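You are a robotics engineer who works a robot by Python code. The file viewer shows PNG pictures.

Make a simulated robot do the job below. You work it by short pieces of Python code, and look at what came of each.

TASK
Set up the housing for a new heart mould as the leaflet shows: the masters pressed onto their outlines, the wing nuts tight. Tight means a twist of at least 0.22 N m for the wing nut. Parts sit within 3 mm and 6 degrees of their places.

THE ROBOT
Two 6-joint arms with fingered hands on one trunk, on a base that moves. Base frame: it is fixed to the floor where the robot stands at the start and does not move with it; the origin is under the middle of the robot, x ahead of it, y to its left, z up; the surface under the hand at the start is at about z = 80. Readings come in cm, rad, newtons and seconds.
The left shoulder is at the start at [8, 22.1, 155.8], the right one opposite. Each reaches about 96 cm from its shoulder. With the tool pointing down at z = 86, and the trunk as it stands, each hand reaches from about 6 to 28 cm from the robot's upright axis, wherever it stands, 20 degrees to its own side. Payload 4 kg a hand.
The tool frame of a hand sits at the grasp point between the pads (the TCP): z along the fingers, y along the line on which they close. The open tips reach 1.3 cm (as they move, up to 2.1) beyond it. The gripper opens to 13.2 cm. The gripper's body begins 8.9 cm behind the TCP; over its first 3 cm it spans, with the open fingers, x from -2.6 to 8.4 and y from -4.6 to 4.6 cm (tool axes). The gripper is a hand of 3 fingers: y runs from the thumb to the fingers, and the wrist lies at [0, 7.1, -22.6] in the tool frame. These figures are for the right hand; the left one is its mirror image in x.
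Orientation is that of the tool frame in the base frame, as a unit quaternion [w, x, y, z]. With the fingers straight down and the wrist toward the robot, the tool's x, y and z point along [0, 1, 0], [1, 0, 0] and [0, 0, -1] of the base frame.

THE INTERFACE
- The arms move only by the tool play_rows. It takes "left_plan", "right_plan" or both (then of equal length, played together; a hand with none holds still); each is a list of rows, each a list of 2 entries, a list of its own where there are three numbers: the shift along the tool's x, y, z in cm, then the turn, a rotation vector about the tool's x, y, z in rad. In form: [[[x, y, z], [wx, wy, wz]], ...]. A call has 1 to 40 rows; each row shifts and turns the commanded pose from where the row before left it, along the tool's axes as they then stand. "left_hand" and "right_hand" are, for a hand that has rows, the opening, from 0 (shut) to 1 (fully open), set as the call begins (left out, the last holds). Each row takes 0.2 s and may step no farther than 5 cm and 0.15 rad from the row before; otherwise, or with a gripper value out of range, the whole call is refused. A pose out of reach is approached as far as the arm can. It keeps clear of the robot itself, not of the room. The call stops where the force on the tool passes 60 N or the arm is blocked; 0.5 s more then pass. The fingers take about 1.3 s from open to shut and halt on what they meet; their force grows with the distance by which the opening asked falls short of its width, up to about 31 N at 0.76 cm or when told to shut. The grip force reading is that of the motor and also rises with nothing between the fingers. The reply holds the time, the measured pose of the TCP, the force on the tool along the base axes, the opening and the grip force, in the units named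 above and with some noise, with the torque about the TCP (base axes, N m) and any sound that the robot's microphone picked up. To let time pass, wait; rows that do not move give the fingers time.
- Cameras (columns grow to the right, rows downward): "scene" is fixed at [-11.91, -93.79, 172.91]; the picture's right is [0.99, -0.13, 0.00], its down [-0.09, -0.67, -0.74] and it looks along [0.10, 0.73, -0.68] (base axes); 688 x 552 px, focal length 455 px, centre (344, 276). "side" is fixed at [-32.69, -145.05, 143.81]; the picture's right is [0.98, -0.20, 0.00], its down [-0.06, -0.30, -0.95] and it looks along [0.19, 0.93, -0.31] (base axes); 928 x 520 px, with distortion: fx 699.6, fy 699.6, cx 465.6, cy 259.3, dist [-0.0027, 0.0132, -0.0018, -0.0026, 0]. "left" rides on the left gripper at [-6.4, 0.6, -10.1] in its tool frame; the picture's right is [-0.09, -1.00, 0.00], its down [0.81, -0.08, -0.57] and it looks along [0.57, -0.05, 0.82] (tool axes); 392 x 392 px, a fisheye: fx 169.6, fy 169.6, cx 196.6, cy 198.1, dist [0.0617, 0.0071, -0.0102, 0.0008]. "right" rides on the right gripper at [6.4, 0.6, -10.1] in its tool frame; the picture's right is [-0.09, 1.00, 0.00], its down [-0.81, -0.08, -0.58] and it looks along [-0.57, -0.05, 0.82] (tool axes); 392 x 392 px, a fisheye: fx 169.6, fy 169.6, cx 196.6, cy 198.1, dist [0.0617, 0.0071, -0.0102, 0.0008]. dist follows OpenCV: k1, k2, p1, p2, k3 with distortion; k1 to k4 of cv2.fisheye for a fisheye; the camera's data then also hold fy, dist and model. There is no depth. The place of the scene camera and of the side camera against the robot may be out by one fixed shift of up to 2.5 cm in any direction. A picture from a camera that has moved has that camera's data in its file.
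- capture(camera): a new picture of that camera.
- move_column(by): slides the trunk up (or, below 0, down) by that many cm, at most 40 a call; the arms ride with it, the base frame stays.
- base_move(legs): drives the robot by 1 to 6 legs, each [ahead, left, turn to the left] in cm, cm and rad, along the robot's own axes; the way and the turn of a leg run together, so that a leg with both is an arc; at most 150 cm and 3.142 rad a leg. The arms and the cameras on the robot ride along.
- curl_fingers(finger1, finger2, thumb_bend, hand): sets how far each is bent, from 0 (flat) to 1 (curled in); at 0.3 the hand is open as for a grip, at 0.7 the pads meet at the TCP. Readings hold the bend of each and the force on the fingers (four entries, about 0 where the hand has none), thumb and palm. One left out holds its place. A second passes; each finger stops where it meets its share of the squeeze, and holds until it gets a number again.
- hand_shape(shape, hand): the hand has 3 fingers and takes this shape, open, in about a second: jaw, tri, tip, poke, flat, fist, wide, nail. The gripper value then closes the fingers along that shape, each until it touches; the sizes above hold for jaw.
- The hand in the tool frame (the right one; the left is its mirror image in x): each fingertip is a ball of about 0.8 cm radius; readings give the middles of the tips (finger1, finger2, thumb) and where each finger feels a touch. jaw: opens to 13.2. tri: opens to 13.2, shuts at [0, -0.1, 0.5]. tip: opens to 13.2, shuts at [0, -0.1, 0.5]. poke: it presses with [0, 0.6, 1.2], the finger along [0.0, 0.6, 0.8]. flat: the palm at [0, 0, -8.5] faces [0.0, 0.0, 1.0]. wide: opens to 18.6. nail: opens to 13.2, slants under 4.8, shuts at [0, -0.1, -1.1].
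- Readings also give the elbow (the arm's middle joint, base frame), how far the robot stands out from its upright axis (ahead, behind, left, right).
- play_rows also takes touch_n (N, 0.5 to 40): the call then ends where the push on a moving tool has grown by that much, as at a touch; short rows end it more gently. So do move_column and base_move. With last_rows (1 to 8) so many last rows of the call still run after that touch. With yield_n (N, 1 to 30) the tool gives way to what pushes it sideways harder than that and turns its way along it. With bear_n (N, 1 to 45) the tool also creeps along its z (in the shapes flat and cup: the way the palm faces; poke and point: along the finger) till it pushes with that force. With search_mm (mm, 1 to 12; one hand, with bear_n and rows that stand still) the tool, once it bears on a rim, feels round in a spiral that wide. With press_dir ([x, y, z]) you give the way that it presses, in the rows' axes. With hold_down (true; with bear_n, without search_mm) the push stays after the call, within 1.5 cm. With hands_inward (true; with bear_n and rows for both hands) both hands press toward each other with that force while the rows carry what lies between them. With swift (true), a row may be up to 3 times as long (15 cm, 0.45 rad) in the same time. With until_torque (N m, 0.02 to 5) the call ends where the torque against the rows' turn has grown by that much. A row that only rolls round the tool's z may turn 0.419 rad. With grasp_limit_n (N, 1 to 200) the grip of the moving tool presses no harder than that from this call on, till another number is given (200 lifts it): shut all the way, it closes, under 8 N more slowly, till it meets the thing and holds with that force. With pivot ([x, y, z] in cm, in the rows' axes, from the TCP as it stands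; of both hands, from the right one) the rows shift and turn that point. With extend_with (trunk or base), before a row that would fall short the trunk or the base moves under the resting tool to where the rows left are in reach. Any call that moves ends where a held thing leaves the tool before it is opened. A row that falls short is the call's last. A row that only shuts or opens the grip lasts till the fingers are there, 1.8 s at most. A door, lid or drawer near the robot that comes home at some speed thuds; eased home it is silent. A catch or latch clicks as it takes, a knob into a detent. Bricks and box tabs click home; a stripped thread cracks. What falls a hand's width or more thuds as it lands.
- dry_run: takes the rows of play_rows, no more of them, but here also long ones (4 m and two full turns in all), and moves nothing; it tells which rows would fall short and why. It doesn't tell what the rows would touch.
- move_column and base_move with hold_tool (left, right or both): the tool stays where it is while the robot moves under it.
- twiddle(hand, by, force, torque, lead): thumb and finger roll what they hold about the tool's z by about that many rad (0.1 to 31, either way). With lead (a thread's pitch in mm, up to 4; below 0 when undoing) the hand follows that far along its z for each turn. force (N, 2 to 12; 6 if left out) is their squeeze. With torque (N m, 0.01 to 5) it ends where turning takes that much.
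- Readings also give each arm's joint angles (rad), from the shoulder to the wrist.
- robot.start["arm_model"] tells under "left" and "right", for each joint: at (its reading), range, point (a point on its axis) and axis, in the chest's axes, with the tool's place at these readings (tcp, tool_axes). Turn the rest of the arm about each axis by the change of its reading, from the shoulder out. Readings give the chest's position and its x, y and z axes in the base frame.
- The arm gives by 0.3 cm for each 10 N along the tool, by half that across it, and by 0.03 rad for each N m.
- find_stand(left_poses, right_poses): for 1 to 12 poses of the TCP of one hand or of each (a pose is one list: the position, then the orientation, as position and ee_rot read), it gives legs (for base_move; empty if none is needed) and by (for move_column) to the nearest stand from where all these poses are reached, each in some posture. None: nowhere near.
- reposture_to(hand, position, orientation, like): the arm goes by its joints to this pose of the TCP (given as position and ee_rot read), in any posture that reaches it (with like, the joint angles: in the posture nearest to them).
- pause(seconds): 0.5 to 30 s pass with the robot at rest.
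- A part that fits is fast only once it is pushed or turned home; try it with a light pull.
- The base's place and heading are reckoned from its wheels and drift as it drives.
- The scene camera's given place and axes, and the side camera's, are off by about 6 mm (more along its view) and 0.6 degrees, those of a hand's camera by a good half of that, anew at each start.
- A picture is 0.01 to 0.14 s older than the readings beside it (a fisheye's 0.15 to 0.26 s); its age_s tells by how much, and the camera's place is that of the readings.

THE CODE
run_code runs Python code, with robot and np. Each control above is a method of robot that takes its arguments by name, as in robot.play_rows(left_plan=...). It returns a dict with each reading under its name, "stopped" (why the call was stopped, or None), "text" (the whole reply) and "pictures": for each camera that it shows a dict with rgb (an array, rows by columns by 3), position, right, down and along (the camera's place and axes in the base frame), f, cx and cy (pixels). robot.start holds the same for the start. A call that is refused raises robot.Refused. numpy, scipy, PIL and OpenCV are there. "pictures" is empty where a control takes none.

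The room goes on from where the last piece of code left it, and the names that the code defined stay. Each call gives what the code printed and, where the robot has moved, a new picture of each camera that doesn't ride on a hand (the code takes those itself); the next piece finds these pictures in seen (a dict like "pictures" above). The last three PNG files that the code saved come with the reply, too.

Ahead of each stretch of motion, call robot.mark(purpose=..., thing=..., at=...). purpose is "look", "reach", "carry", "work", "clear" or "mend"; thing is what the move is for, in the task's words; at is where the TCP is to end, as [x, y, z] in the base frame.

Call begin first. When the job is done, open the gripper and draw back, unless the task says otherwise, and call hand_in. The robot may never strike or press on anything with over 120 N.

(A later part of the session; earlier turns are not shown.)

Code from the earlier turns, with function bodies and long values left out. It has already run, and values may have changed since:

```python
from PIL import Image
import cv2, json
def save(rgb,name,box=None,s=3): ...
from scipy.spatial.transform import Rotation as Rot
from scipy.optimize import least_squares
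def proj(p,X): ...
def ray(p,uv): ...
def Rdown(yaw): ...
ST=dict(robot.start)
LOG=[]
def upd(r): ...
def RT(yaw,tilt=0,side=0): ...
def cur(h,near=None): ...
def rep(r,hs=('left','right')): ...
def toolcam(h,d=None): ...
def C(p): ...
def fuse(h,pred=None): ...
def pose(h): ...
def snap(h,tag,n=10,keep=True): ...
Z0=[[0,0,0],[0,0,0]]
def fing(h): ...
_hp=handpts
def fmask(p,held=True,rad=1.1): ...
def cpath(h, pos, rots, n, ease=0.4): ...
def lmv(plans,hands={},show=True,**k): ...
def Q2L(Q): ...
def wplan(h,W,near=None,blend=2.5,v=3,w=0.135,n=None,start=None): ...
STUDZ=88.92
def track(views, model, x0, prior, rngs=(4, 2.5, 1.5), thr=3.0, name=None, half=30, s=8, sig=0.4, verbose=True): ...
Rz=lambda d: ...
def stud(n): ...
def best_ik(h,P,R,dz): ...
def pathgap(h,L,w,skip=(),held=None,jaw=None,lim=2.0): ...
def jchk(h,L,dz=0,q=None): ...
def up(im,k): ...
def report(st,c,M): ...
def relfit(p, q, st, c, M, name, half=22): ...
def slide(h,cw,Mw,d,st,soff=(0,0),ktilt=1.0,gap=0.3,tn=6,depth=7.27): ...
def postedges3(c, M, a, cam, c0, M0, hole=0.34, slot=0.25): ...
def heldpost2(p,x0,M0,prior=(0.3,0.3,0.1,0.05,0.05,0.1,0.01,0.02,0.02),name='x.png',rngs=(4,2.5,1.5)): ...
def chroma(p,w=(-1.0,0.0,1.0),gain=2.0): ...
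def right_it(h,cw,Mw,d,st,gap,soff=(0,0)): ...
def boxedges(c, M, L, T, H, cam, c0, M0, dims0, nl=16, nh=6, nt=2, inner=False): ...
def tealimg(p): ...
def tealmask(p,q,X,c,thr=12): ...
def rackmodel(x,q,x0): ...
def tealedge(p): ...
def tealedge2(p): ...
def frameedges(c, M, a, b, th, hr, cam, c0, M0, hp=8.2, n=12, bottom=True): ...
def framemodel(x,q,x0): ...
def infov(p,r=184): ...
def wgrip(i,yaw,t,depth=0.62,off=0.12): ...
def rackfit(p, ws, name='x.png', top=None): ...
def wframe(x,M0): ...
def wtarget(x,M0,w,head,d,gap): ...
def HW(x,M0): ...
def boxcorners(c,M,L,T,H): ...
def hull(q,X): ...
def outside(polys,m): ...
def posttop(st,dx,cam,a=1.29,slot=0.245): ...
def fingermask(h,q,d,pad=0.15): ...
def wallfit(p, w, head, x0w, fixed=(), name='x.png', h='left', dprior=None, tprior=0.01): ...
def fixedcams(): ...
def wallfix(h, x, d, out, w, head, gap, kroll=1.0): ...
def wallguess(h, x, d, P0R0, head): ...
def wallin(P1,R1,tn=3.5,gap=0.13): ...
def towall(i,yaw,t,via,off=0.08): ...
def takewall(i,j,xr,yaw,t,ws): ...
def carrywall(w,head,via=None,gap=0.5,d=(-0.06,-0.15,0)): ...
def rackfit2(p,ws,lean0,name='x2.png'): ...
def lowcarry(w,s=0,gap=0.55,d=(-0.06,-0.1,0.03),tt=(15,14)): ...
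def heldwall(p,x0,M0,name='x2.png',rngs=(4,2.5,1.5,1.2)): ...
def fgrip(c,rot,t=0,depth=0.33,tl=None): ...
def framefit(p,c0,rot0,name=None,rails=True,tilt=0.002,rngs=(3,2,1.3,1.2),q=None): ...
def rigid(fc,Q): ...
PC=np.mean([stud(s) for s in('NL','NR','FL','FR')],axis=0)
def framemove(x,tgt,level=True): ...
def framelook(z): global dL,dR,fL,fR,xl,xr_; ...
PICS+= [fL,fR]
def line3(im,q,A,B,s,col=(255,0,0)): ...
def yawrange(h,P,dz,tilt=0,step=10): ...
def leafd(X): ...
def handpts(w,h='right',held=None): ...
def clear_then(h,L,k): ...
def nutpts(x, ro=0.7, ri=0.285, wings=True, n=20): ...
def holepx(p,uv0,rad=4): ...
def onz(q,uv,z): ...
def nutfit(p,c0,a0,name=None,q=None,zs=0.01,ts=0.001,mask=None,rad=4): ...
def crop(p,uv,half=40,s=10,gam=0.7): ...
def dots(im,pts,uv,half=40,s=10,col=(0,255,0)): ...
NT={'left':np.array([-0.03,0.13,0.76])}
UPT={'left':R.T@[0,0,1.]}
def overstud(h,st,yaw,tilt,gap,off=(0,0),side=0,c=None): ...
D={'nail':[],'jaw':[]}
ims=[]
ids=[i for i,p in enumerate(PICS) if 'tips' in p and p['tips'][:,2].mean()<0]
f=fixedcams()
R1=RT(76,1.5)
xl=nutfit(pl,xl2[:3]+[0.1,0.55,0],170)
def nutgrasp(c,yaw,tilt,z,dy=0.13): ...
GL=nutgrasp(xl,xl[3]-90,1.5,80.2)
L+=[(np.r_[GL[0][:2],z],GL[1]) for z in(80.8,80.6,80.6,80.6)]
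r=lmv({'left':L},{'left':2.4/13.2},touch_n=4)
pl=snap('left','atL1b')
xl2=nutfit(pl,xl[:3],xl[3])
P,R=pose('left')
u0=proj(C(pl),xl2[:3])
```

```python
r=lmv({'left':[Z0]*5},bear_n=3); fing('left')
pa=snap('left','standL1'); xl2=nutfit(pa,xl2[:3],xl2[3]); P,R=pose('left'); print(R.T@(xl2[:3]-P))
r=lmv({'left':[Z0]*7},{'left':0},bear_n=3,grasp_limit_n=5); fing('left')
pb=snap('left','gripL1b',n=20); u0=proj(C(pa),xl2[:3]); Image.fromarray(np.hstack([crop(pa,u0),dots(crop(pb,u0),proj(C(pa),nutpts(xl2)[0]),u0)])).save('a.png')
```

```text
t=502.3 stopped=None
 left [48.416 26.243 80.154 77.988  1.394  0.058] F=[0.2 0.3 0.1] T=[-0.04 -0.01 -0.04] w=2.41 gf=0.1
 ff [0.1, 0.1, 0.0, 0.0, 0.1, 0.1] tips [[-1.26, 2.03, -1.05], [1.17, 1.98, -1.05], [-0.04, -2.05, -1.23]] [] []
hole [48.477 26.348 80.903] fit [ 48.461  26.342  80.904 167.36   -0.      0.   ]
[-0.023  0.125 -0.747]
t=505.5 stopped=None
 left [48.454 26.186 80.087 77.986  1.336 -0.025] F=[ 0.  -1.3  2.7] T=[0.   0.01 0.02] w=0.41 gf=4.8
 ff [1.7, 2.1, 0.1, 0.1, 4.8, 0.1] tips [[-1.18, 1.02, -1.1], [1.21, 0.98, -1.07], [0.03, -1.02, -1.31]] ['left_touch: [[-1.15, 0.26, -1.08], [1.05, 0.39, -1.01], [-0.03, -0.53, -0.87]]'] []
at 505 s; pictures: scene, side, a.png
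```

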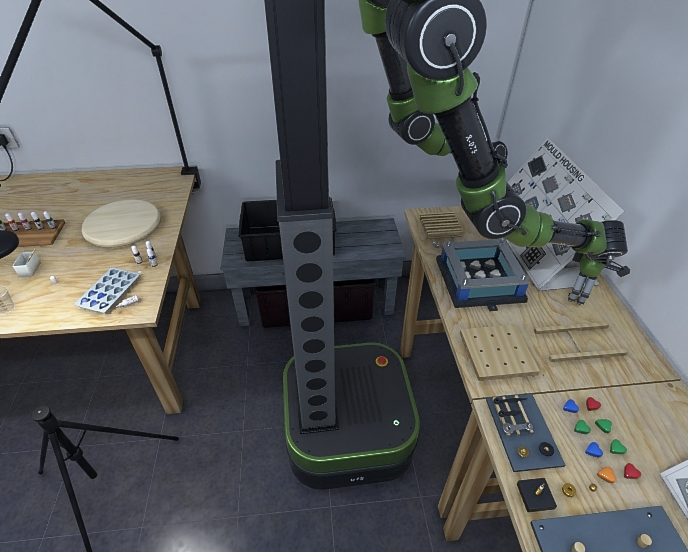

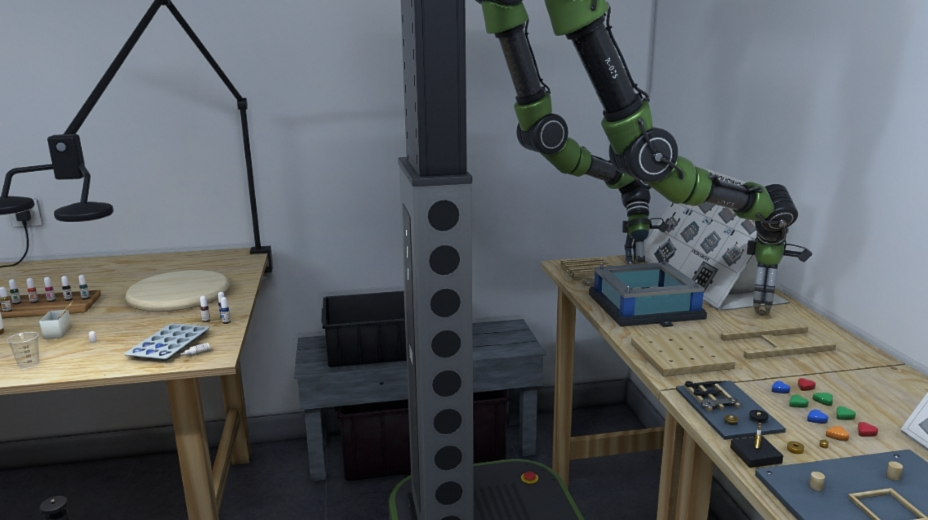

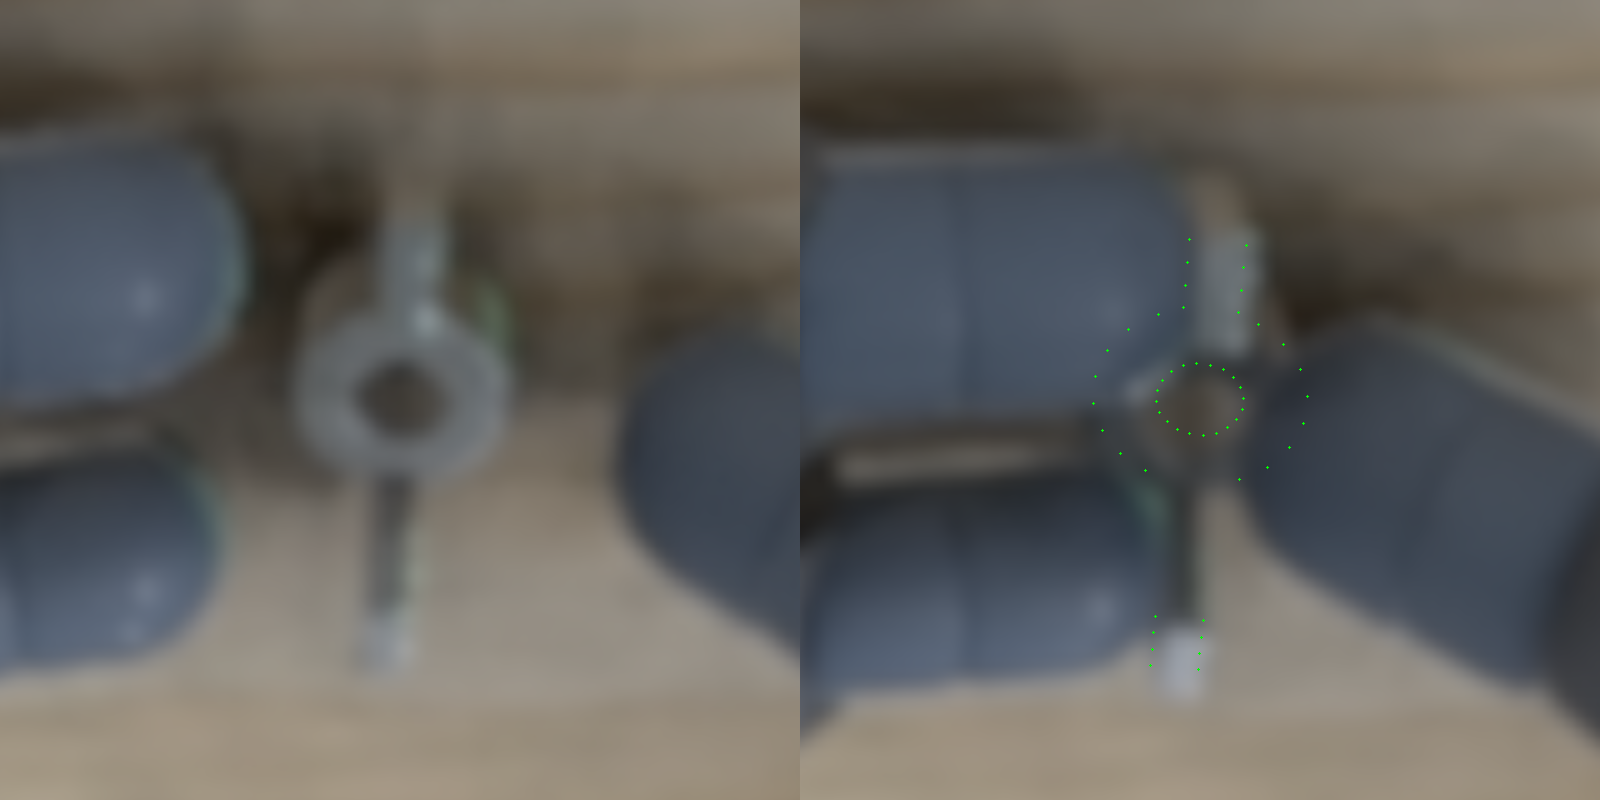

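```python
P,R=pose('left'); R2=RT(78,4); P2=P+R@[0,0,-0.6]-R2@[0,0,-0.6]
robot.mark(purpose='mend',thing='wing nut',at=[float(P2[0]),float(P2[1]),79.95])
r=lmv({'left':[(P+[0,0,0.1],R),(P2+[0,0,0.1],R2),(P2+[0,0,0.1],R2)]},{'left':1.6/13.2}); fing('left')
r=lmv({'left':[Z0]*8},bear_n=3); fing('left')
```

```text
t=506.6 stopped=None
 left [48.486 26.201 80.103 78.046  3.951 -0.058] F=[0.2 0.2 0.1] T=[ 0.01 -0.03  0.03] w=1.54 gf=0.0
 ff [0.0, 0.1, 0.0, 0.0, 0.0, 0.0] tips [[-1.22, 1.51, -1.09], [1.19, 1.67, -1.1], [-0.07, -1.61, -1.17]] [] []
t=508.8 stopped=None
 left [48.501 26.299 79.879 78.012  4.245 -0.13 ] F=[-1.6  0.6  5.5] T=[-0.07 -0.01 -0.06] w=1.54 gf=0.0
 ff [0.1, 0.1, 0.1, 0.0, 5.3, 0.1] tips [[-1.22, 1.51, -1.09], [1.19, 1.67, -1.1], [-0.07, -1.61, -1.17]] ['left_touch: [-, -, [0.11, -1.34, -0.19]]'] []
at 509 s; pictures: scene, side
```

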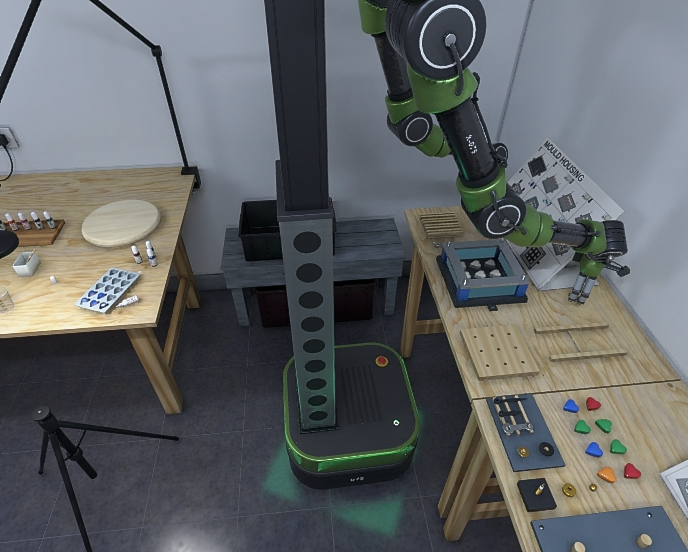

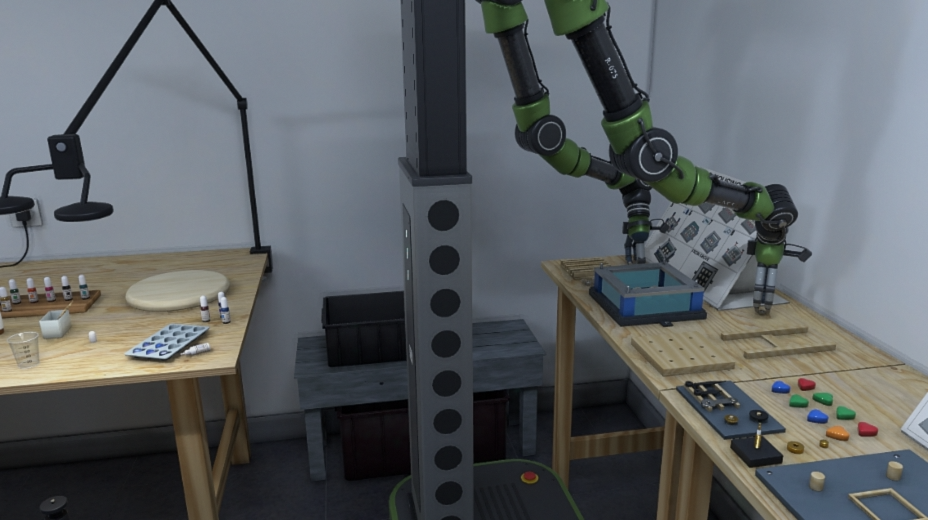

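```python
pa=snap('left','standL1c'); xl2=nutfit(pa,xl2[:3],xl2[3]); P,R=pose('left'); print(R.T@(xl2[:3]-P))
r=lmv({'left':[Z0]*4},{'left':0},bear_n=3,grasp_limit_n=7); fing('left')
pb=snap('left','gripL1c',n=20); u0=proj(C(pa),xl2[:3]); Image.fromarray(np.hstack([crop(pa,u0),dots(crop(pb,u0),proj(C(pa),nutpts(xl2)[0]),u0)])).save('a.png')
```

```text
hole [48.586 26.448 80.904] fit [ 48.498  26.444  80.906 167.173   0.      0.   ]
[ 0.03   0.217 -1.014]
t=511.1 stopped=None
 left [48.562 26.249 79.683 78.126  4.351 -0.043] F=[ 0.2 -0.8  2.9] T=[0.01 0.01 0.02] w=0.63 gf=7.2
 ff [2.4, 3.3, 0.0, 0.0, 6.3, 0.0] tips [[-1.23, 1.08, -1.12], [1.24, 1.1, -1.15], [0.04, -1.11, -1.27]] ['left_touch: [[-1.1, 0.36, -1.14], [1.01, 0.51, -1.13], [0.06, -0.54, -1.13]]'] []
at 511 s; pictures: scene, side, a.png
```

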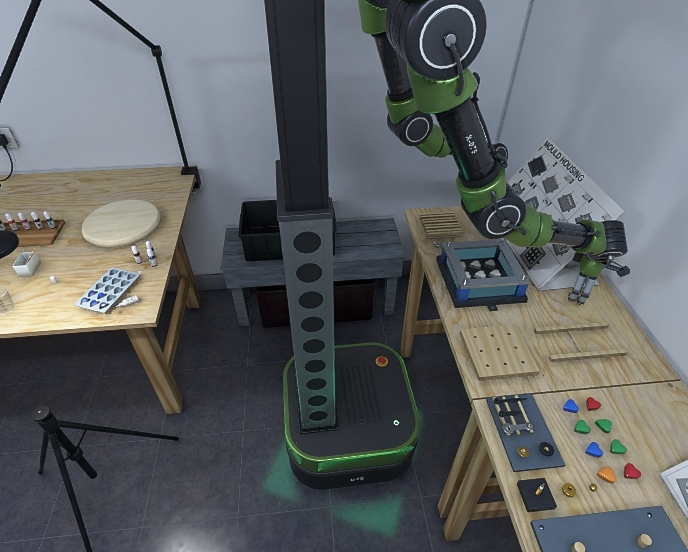

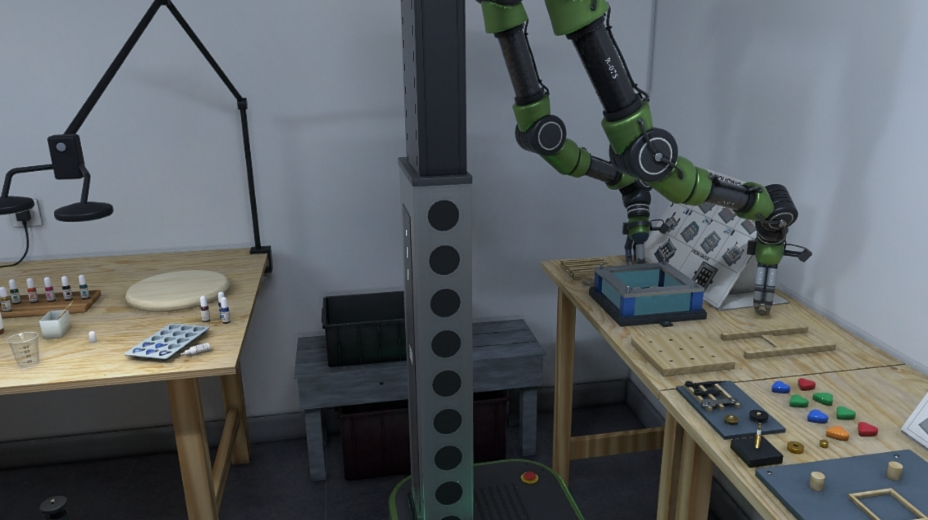

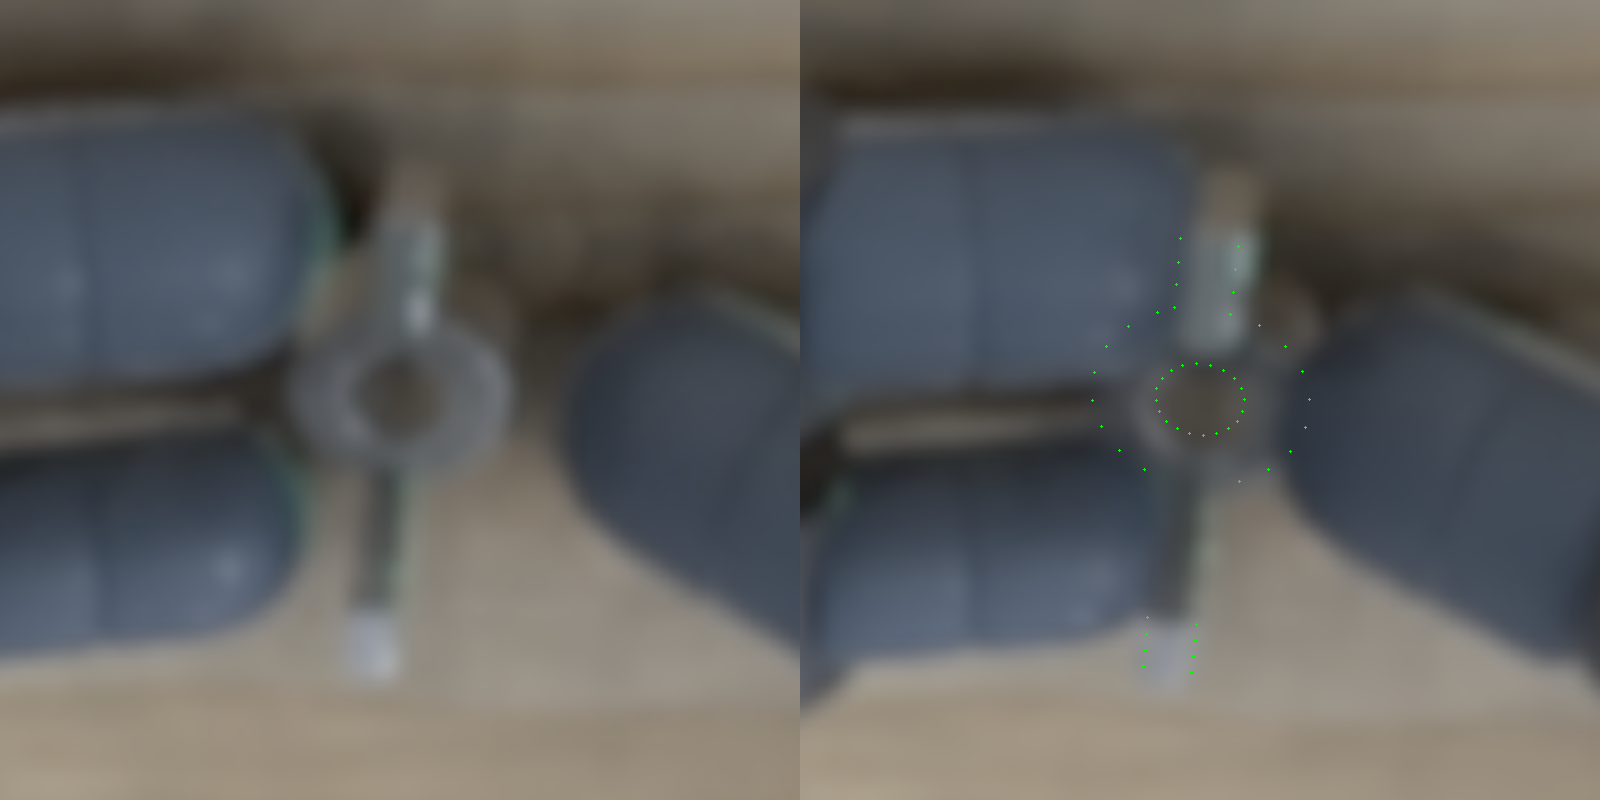

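```python
P,R=pose('left'); RG=R.copy()
robot.mark(purpose='carry',thing='wing nut',at=[47.0,7.3,88.7])
r=lmv({'left':[(P+[0,0,0.8],R),(P+[0,0,1.6],R),(P+[0,0,2.4],R),(P+[0,0,3.2],R)]}); fing('left')
pc=snap('left','liftL1',n=20); Image.fromarray(np.hstack([crop(pb,u0),dots(crop(pc,u0),proj(C(pa),nutpts(xl2)[0]),u0)])).save('a.png')
```

```text
t=512.3 stopped=None
 left [48.412 26.286 82.926 78.159  4.384 -0.052] F=[0.6 0.5 0.1] T=[ 0.   -0.04 -0.02] w=0.56 gf=6.9
 ff [1.8, 2.9, 0.1, 0.0, 4.2, 0.1] tips [[-1.23, 1.08, -1.12], [1.24, 1.1, -1.15], [0.04, -1.11, -1.27]] ['left_touch: [[-1.05, 0.43, -1.11], [0.93, 0.52, -1.22], [0.03, -0.51, -1.01]]'] []
at 512 s; pictures: scene, side, a.png
```

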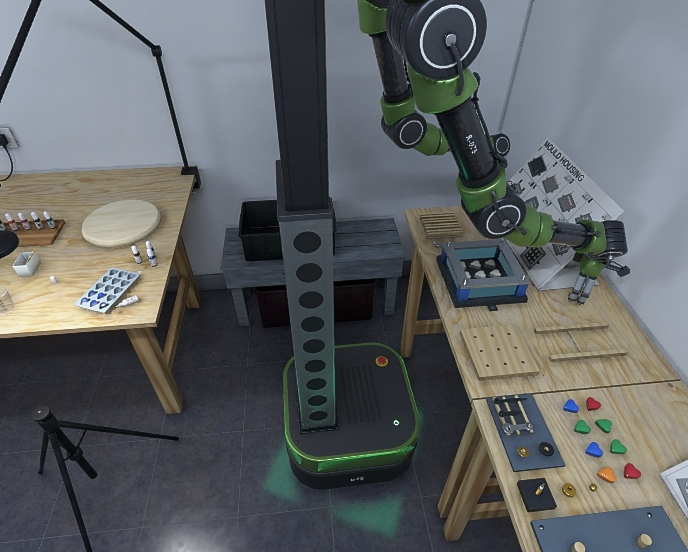

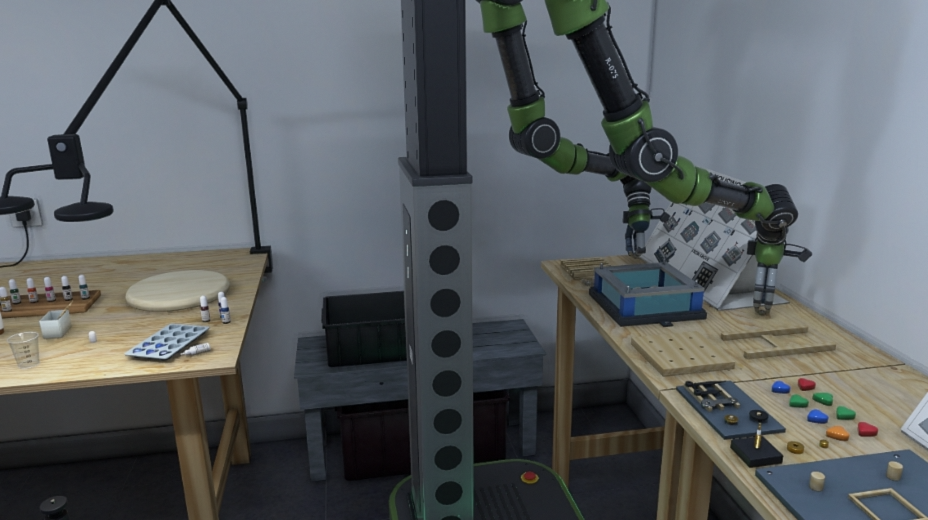

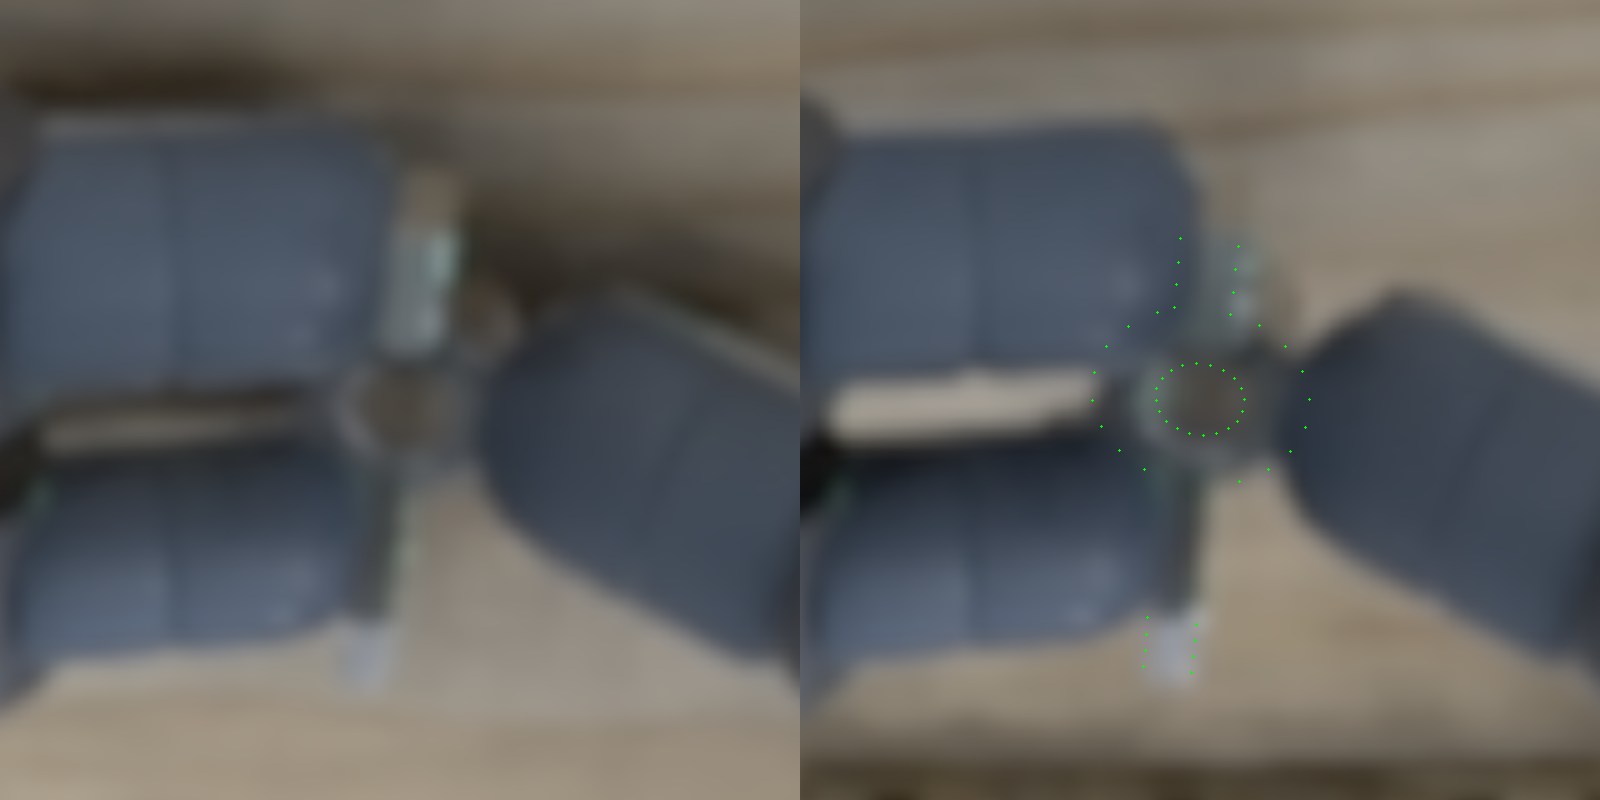

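```python
HUBH=0.88
tc=toolcam('left'); d=ray(tc,u0+[0.3,0.3]); NT['left']=tc['position']+d*(-1.17-tc['position'][2])/d[2]; UPT['left']=RG.T@[0,0,1.]; print(NT,UPT)
TL=4.4; Y0=146
H=overstud('left','FL',Y0,TL,1.1,(0,0.7)); print(H[0])
c=cur('left'); Q=wplan('left',[np.r_[47.9,22.5,90.5,92,TL,0],np.r_[H[0][:2]+[0,2.5],91.3,135,TL,0],np.r_[H[0],Y0,TL,0]],v=3)
L=Q2L(Q); HELD=[[0,0.2,-0.9,0.8],[1.3,0.2,-1.3,0.7],[-1.3,0.2,-1.3,0.7]]
def handpts(w,h='right',held=None):
    m=1 if h=='right' else -1
    if ST[h+'_shape']!='nail' or w>4.8: H=_hp(w,h)[:-4]
    else:
        s=w/2+0.85; k=(w-3.6)/2; H=[]
        for x,sg in[(1.2,1),(-1.2,1),(0,-1)]:
            J=np.array([[x,sg*s,-1.1],[x,sg*(s+(2.0 if sg>0 else 1.6)),-2.0 if sg>0 else -2.8],[x,sg*((6.2 if sg>0 else 6.7)+0.55*k),-5.3],[x,sg*3,-9]]); r=[.8,.95,1.2,1.3]
            for i in range(3):
                for t in np.linspace(0,1,6): H.append(np.r_[J[i]+(J[i+1]-J[i])*t,r[i]+(r[i+1]-r[i])*t])
    ex=[[0,y,-11.2,2.9] for y in(-1.8,0,1.8)]+[[m*6.6,0.6,-11,2.2],[-m*3.6,1,-13.5,2.0],[0,2.5,-16,4.3],[0,7.1,-22.6,6]]
    return np.vstack([H,ex]+([held] if held is not None else []))
ok=jchk('left',L); g=pathgap('left',L,0.5,held=HELD); print(g)
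jchk('left',[overstud('left','FL',y,TL,0) for y in range(Y0,0,-10)],q=best_ik('left',*H,0)[1])
if ok and min(list(g.values())+[9])>0.5:
    r=lmv({'left':L+L[-1:]*2}); fing('left')
    pl=snap('left','hovStFL',n=20); Image.fromarray(np.hstack([up(pl['rgb'],2),dots(crop(pl,u0,39.2),proj(C(pa),nutpts(xl2)[0]),u0,39.2)])).save('a.png')
```

```text
{'left': array([-0.062,  0.199, -1.17 ])} {'left': array([-0.001,  0.076, -0.997])}
[46.464  7.588 89.718]
left n 11 bad [] margins [1.539 1.082 0.881 2.241 0.361 0.181] end [-0.328 -0.059  1.633  0.186 -0.981  2.82 ] dq 0.21
{'rodFL': 0.7}
left n 15 bad [13, 14] margins [ 1.534  1.114  0.987  2.239 -0.04   0.183] end [-0.312  0.237  1.242  0.269 -2.047  0.47 ] dq 0.23
t=515.1 stopped=None
 left [ 46.497   7.668  89.759 146.028   4.417   0.011] F=[-0.2  0.1 -0.4] T=[-0.02  0.02  0.02] w=0.54 gf=7.4
 ff [1.9, 2.9, 0.1, 0.1, 3.9, 0.0] tips [[-1.23, 1.08, -1.12], [1.16, 1.0, -1.15], [0.02, -1.14, -1.2]] ['left_touch: [[-1.11, 0.37, -1.08], [0.97, 0.46, -1.03], [0.12, -0.54, -0.85]]'] []
at 515 s; pictures: scene, side, a.png
```

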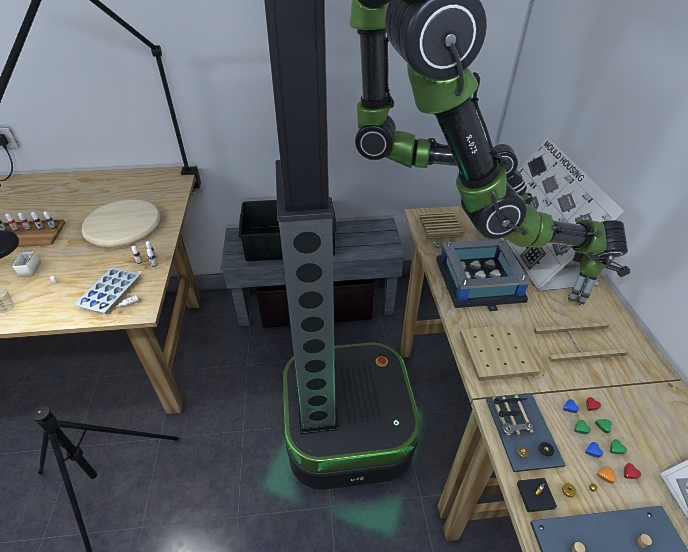

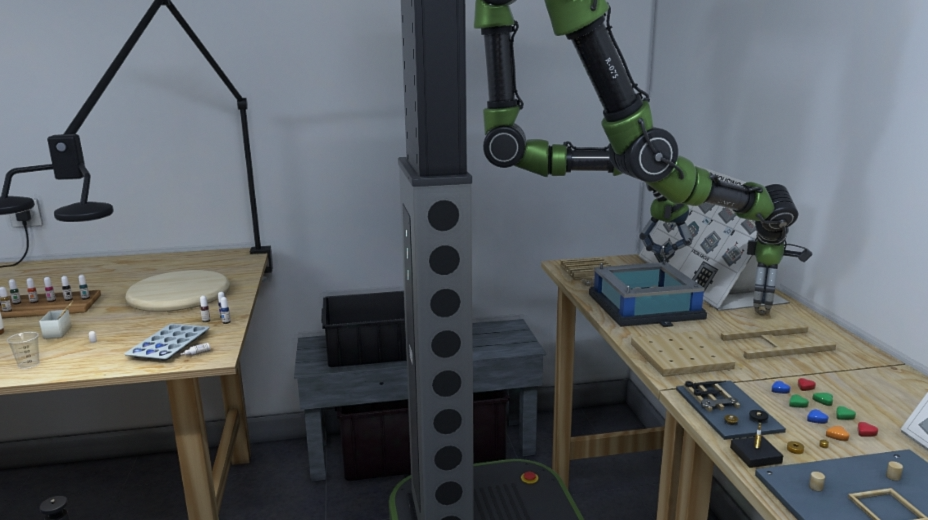

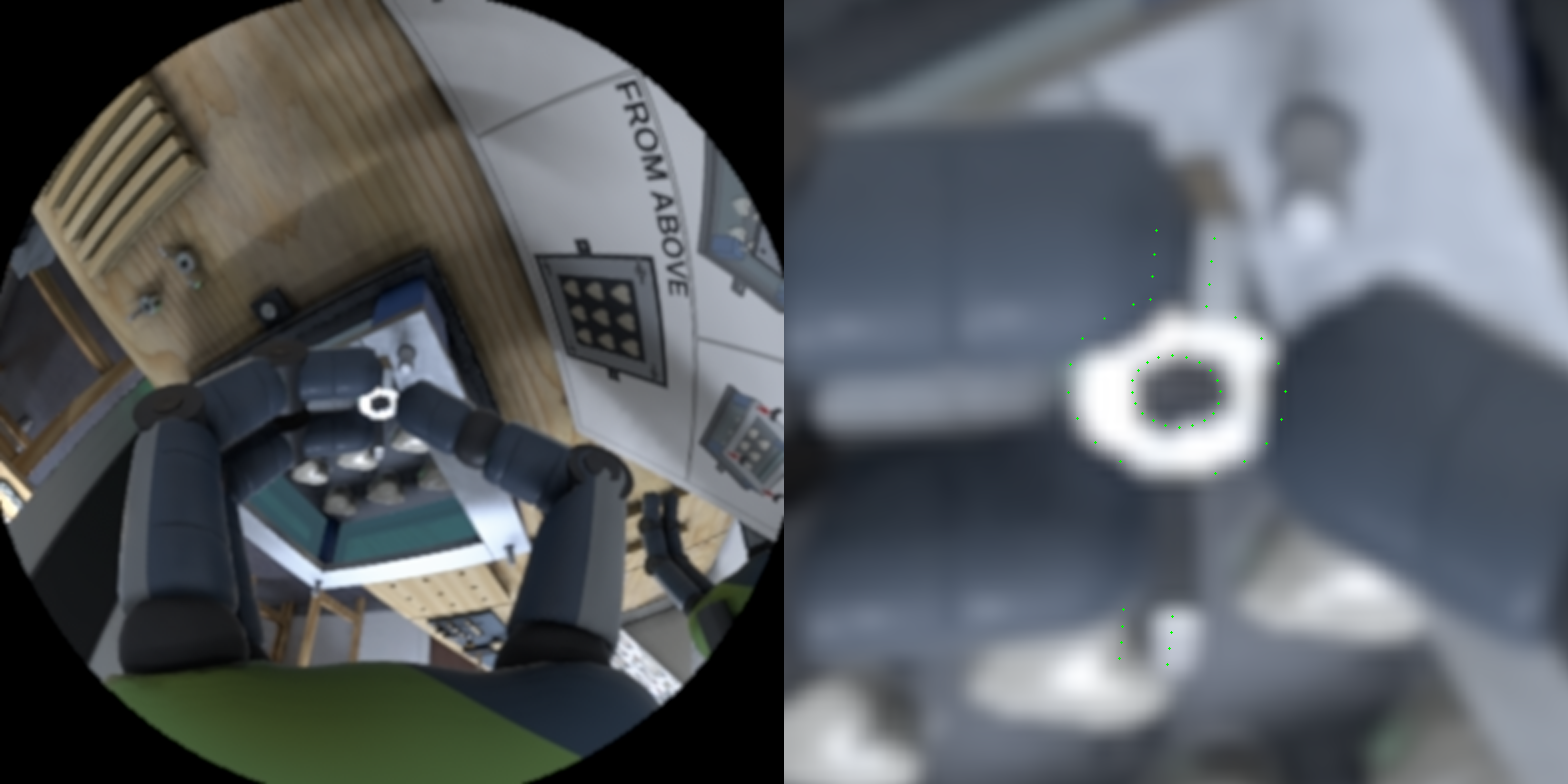

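```python
q=C(pl); T2P=lambda t,u,half=39.2: np.array(u)+np.array(t,float)/10-half
def studfit(p,st,name=None,c0=None,zs=0.15,mask=None):
    q=C(p); c0=np.r_[stud(st),STUDZ] if c0 is None else c0; v=q['position'][:2]-c0[:2]; a0=np.arctan2(v[1],v[0]); sx,sy=np.sign(stud(st)-PC); M=Rz(-1.34)
    def mod(x,q,x0):
        X=[];T=[]
        for sg in(1,-1):
            for z in np.linspace(-1.1,-0.25,6): X.append([0.3*np.cos(a0+sg*np.pi/2),0.3*np.sin(a0+sg*np.pi/2),z]); T.append([0,0,1.])
        for t in a0+np.linspace(-1.5,1.5,9): X.append([0.37*np.cos(t),0.37*np.sin(t),-1.57]); T.append([-np.sin(t),np.cos(t),0])
        for u in np.linspace(-7,1.1,16):
            X.append(M@[sx*1.4,sy*u,-1.57]); T.append(M[:,1]); X.append(M@[sx*u,sy*1.4,-1.57]); T.append(M[:,0])
        return np.array(X)+x,np.array(T)
    m1=fmask(p,False,rad=1.15); m2=infov(p); m=lambda e:m1(e) and m2(e) and (mask is None or mask(e))
    x=track([(p,q,m)],mod,c0,[0.2,0.2,zs],rngs=(2.5,1.5,1.0),thr=2.5)
    if name:
        u=proj(q,x+[0,0,-0.8]); X=mod(x,q,x)[0]; uv=proj(q,X); im=dots(crop(p,u,39.2),uv[[m(e) for e in uv]],u,39.2); a=np.linspace(0,6.28,14); dots(im,proj(q,x+np.c_[0.19*np.cos(a),0.19*np.sin(a),0*a]),u,39.2,col=(255,0,0)); Image.fromarray(im).save(name)
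    return x
xs=studfit(pl,'FL','a.png'); print(xs,stud('FL'))
print('top px',onz(q,T2P((523,218),u0),xs[2]),onz(q,T2P((523,218),u0),STUDZ))
xf=framefit(pl,np.r_[PC,87.35],-1.34,'b.png',rails=False); print(xf[:2]+Rz(xf[5])[:2,:2]@[8.2,8.2],xf[2])
def nutman(p,pts,z0,h='left'):
    # pts: hole, near wing top, far wing top (pixels); gives the hub top in the tool frame and the nut's axes
    tc=toolcam(h); m=-1 if h=='left' else 1
    def f(x):
        M=Rot.from_rotvec(x[3:6]).as_matrix(); X=np.array([[0,0,0],[m*1.42,0,-0.8],[-m*1.42,0,-0.8]])@M.T+x[:3]
        return np.r_[((proj(tc,X)-pts)/[0.3,0.5]).ravel(),(x[2]-z0)/0.1,x[4]/0.03]
    x=least_squares(f,[0,0.2,z0,0,0,0]).x; M=Rot.from_rotvec(x[3:6]).as_matrix(); print('hub',x[:3],'rot deg',np.degrees(x[3:]),'res',f(x).round(1)); return x[:3],-M[:,2],M
nutman(pa,T2P([(390,389),(405,272),(365,637)],u0),-1.0)
nutman(pl,T2P([(396,392),(436,272),(391,638)],u0),-1.08)
```

```text
fit [47.001  7.304 88.628] n [34] med px 0.17 in 0.94
[47.001  7.304 88.628] [46.988  7.309]
top px [47.055  7.43  88.628] [47.144  7.573 88.92 ]
fit [38.631 -0.6   87.198 -0.     0.001 -1.449] n [107] med px 0.2 in 0.93
[47.036  7.39 ] 87.19805605897189
hub [ 0.028  0.23  -1.006] rot deg [ 1.16  -0.278  1.274] res [-0.   0.4  0.  -0.2  0.  -0.2 -0.1 -0.2]
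hub [-0.016  0.193 -1.067] rot deg [-8.31  -0.261  1.253] res [-0.  -0.1  0.  -0.  -0.   0.2  0.1 -0.2]
at 515 s; pictures: a.png, b.png
```

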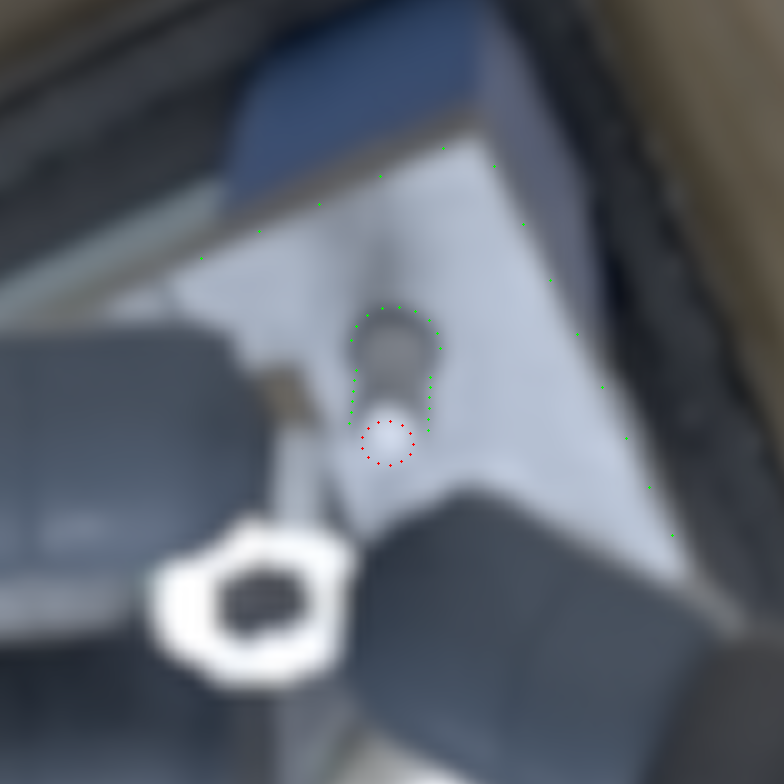

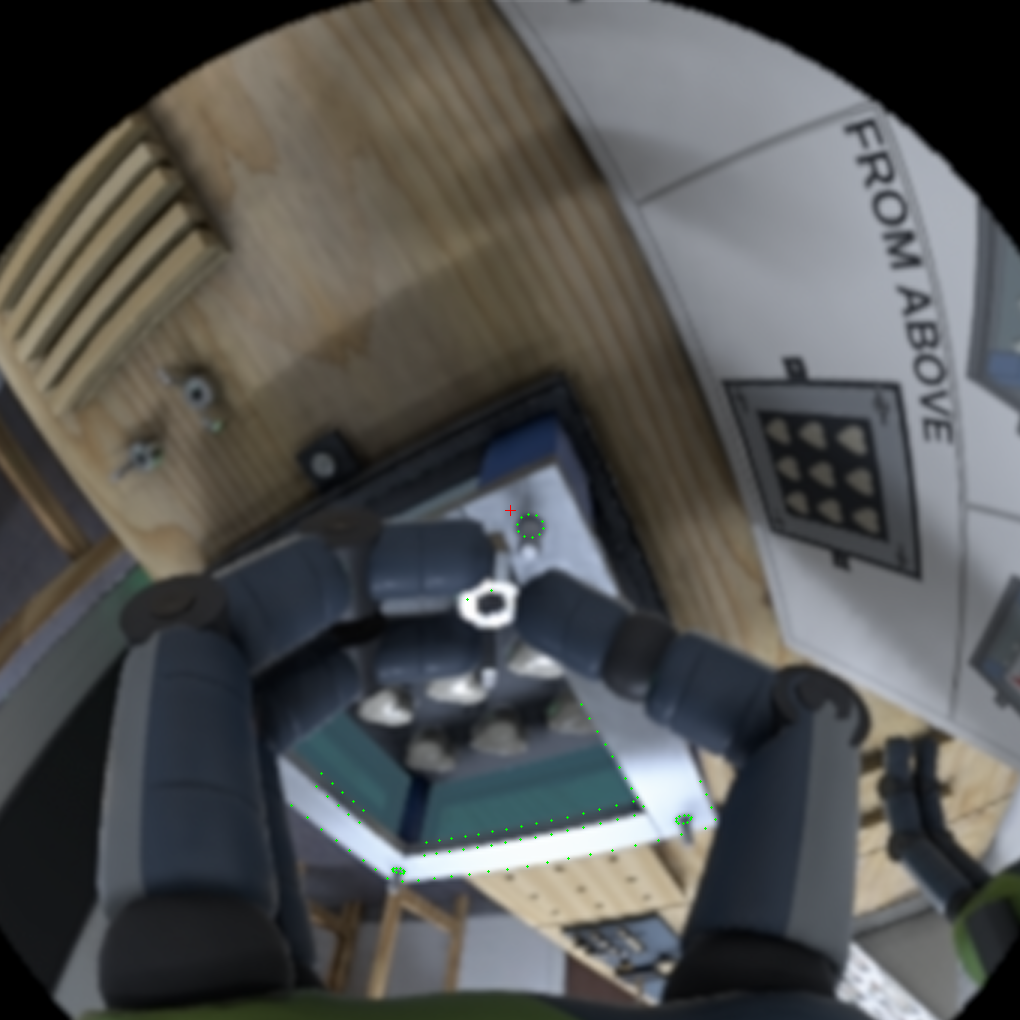

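```python
HUBH=0.85
NT['left']=np.array([0.01,0.19,-1.02]); al=np.radians(-5); UPT['left']=np.array([0,np.sin(al),-np.cos(al)])
SC=np.array([47.035,7.385,88.75])
def overc(h,c,yaw,tilt,gap,off=(0,0),side=0):
    R=RT(yaw,tilt,side); b=NT[h]-HUBH*UPT[h]; return np.array(c)+[0,0,gap]-R@b+Rdown(yaw)@[off[0],off[1],0],R
TL=-4.5; G=overc('left',SC,146,TL,0.4)
L=cpath('left',[(0.65,G[0]+[0,0,0.4]),(1,G[0])],[(0.8,G[1]),(1,G[1])],4)
jchk('left',L+[overc('left',SC,y,TL,0) for y in range(146,20,-10)])
r=lmv({'left':L+L[-1:]*2}); fing('left')
pl=snap('left','hovStFL2',n=12); Image.fromarray(crop(pl,u0,39.2)).save('a.png')
xf=framefit(pl,xf[:3],xf[5],None,rails=False); print(xf[:2]+Rz(xf[5])[:2,:2]@[8.2,8.2],xf[2]); P,R=pose('left'); print('nut bottom',P+R@(NT['left']-HUBH*UPT['left']))
```

```text
left n 17 bad [16] margins [ 1.548  1.033  0.919  2.082 -0.011  0.203] end [-0.23   0.296  1.124  0.514 -2.018  0.765] dq 0.27
t=516.4 stopped=None
 left [ 47.26    7.218  88.982 146.037  -4.625   0.061] F=[-0.4  0.2  0.4] T=[0.02 0.   0.  ] w=0.48 gf=6.8
 ff [2.2, 3.0, 0.0, 0.0, 4.2, 0.0] tips [[-1.23, 1.08, -1.12], [1.16, 1.0, -1.15], [0.02, -1.14, -1.2]] ['left_touch: [[-0.98, 0.46, -0.87], [0.97, 0.51, -0.98], [0.12, -0.55, -0.89]]'] []
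fit [38.59  -0.616 87.147 -0.     0.002 -1.633] n [103] med px 0.2 in 0.94
[47.02   7.347] 87.14734866901937
nut bottom [47.025  7.364 89.133]
at 516 s; pictures: scene, side, a.png
```

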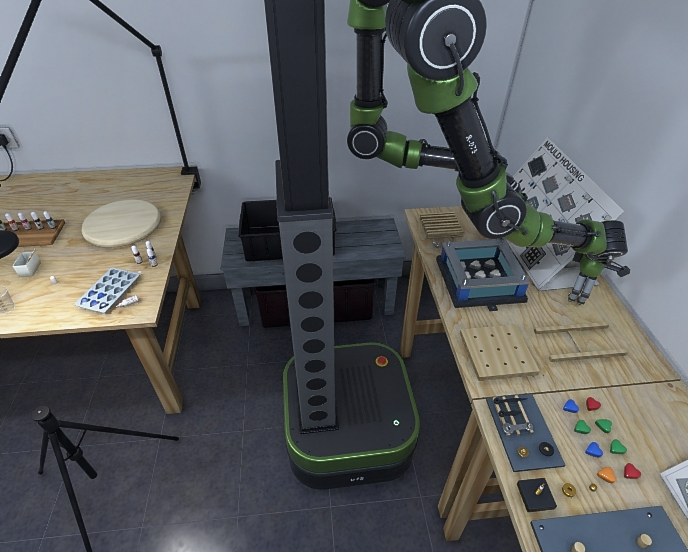

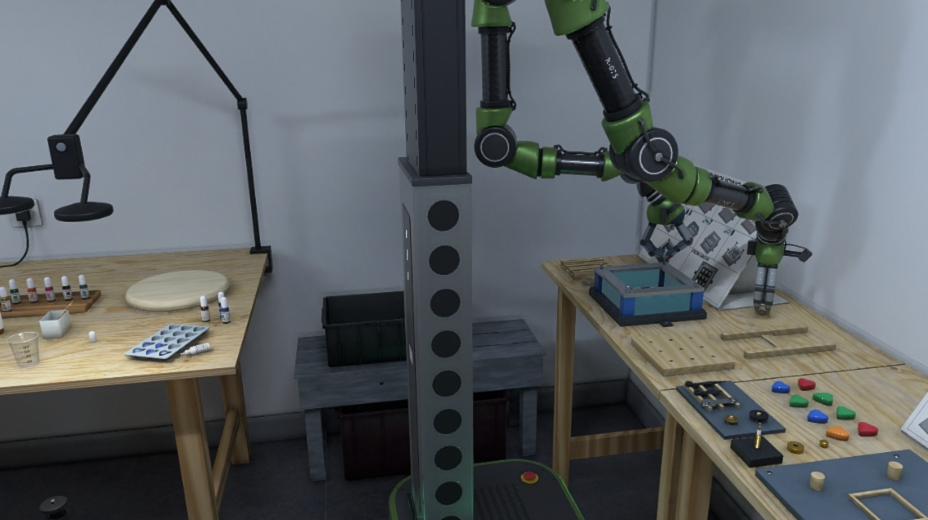

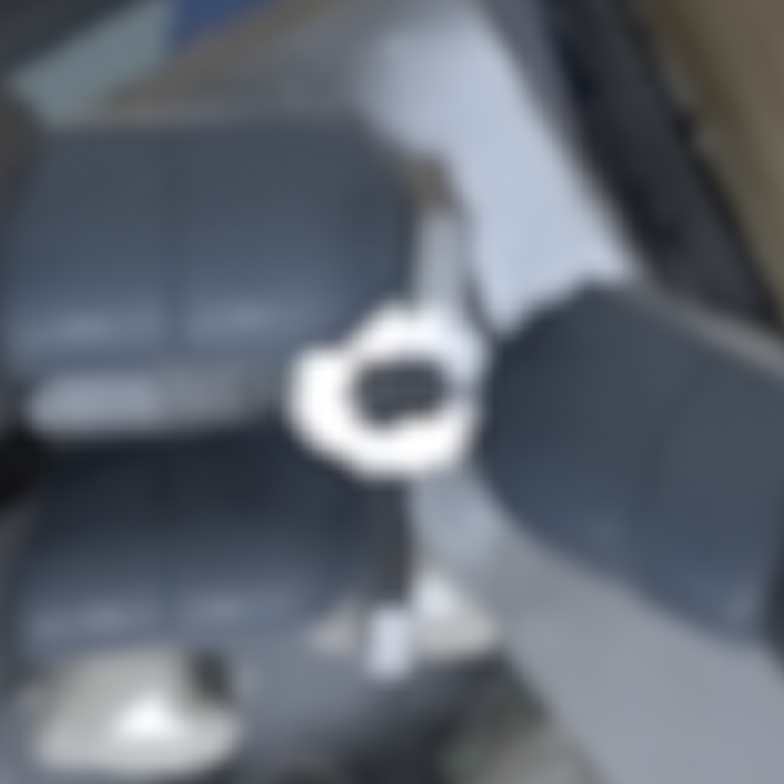

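```python
P,R=pose('left'); Z_H=P[2]
L=[(P+[0,0,-d],R) for d in(0.2,0.35,0.45,0.53,0.61,0.69,0.77,0.85,0.93,1.01,1.1,1.2)]
r=lmv({'left':L},touch_n=1.8); fing('left'); P,R=pose('left'); print('nut bottom',P+R@(NT['left']-HUBH*UPT['left']))
pl=snap('left','onFL',n=12); Image.fromarray(crop(pl,u0,39.2)).save('a.png')
xf=framefit(pl,xf[:3],xf[5],None,rails=False); print(xf[:2]+Rz(xf[5])[:2,:2]@[8.2,8.2],xf[2])
```

```text
t=518.1 stopped=stopped in row 6 (left hand): the force on the tool changed by as much as was asked; the commanded pose now lies on the row's line, as far along as the tool got
 left [ 47.328   7.216  88.685 146.067  -4.722   0.113] F=[-0.1  0.7  0.4] T=[ 0.   -0.01  0.01] w=0.48 gf=6.9
 ff [2.3, 2.9, 0.0, 0.1, 4.3, 0.0] tips [[-1.23, 1.08, -1.12], [1.16, 1.0, -1.15], [0.02, -1.14, -1.2]] ['left_touch: [[-0.98, 0.45, -0.77], [0.99, 0.44, -0.9], [0.15, -0.5, -0.9]]'] []
nut bottom [47.093  7.363 88.836]
fit [38.653 -0.619 87.293  0.     0.001 -1.684] n [102] med px 0.21 in 0.95
[47.09   7.336] 87.29277498070819
at 518 s; pictures: scene, side, a.png
```

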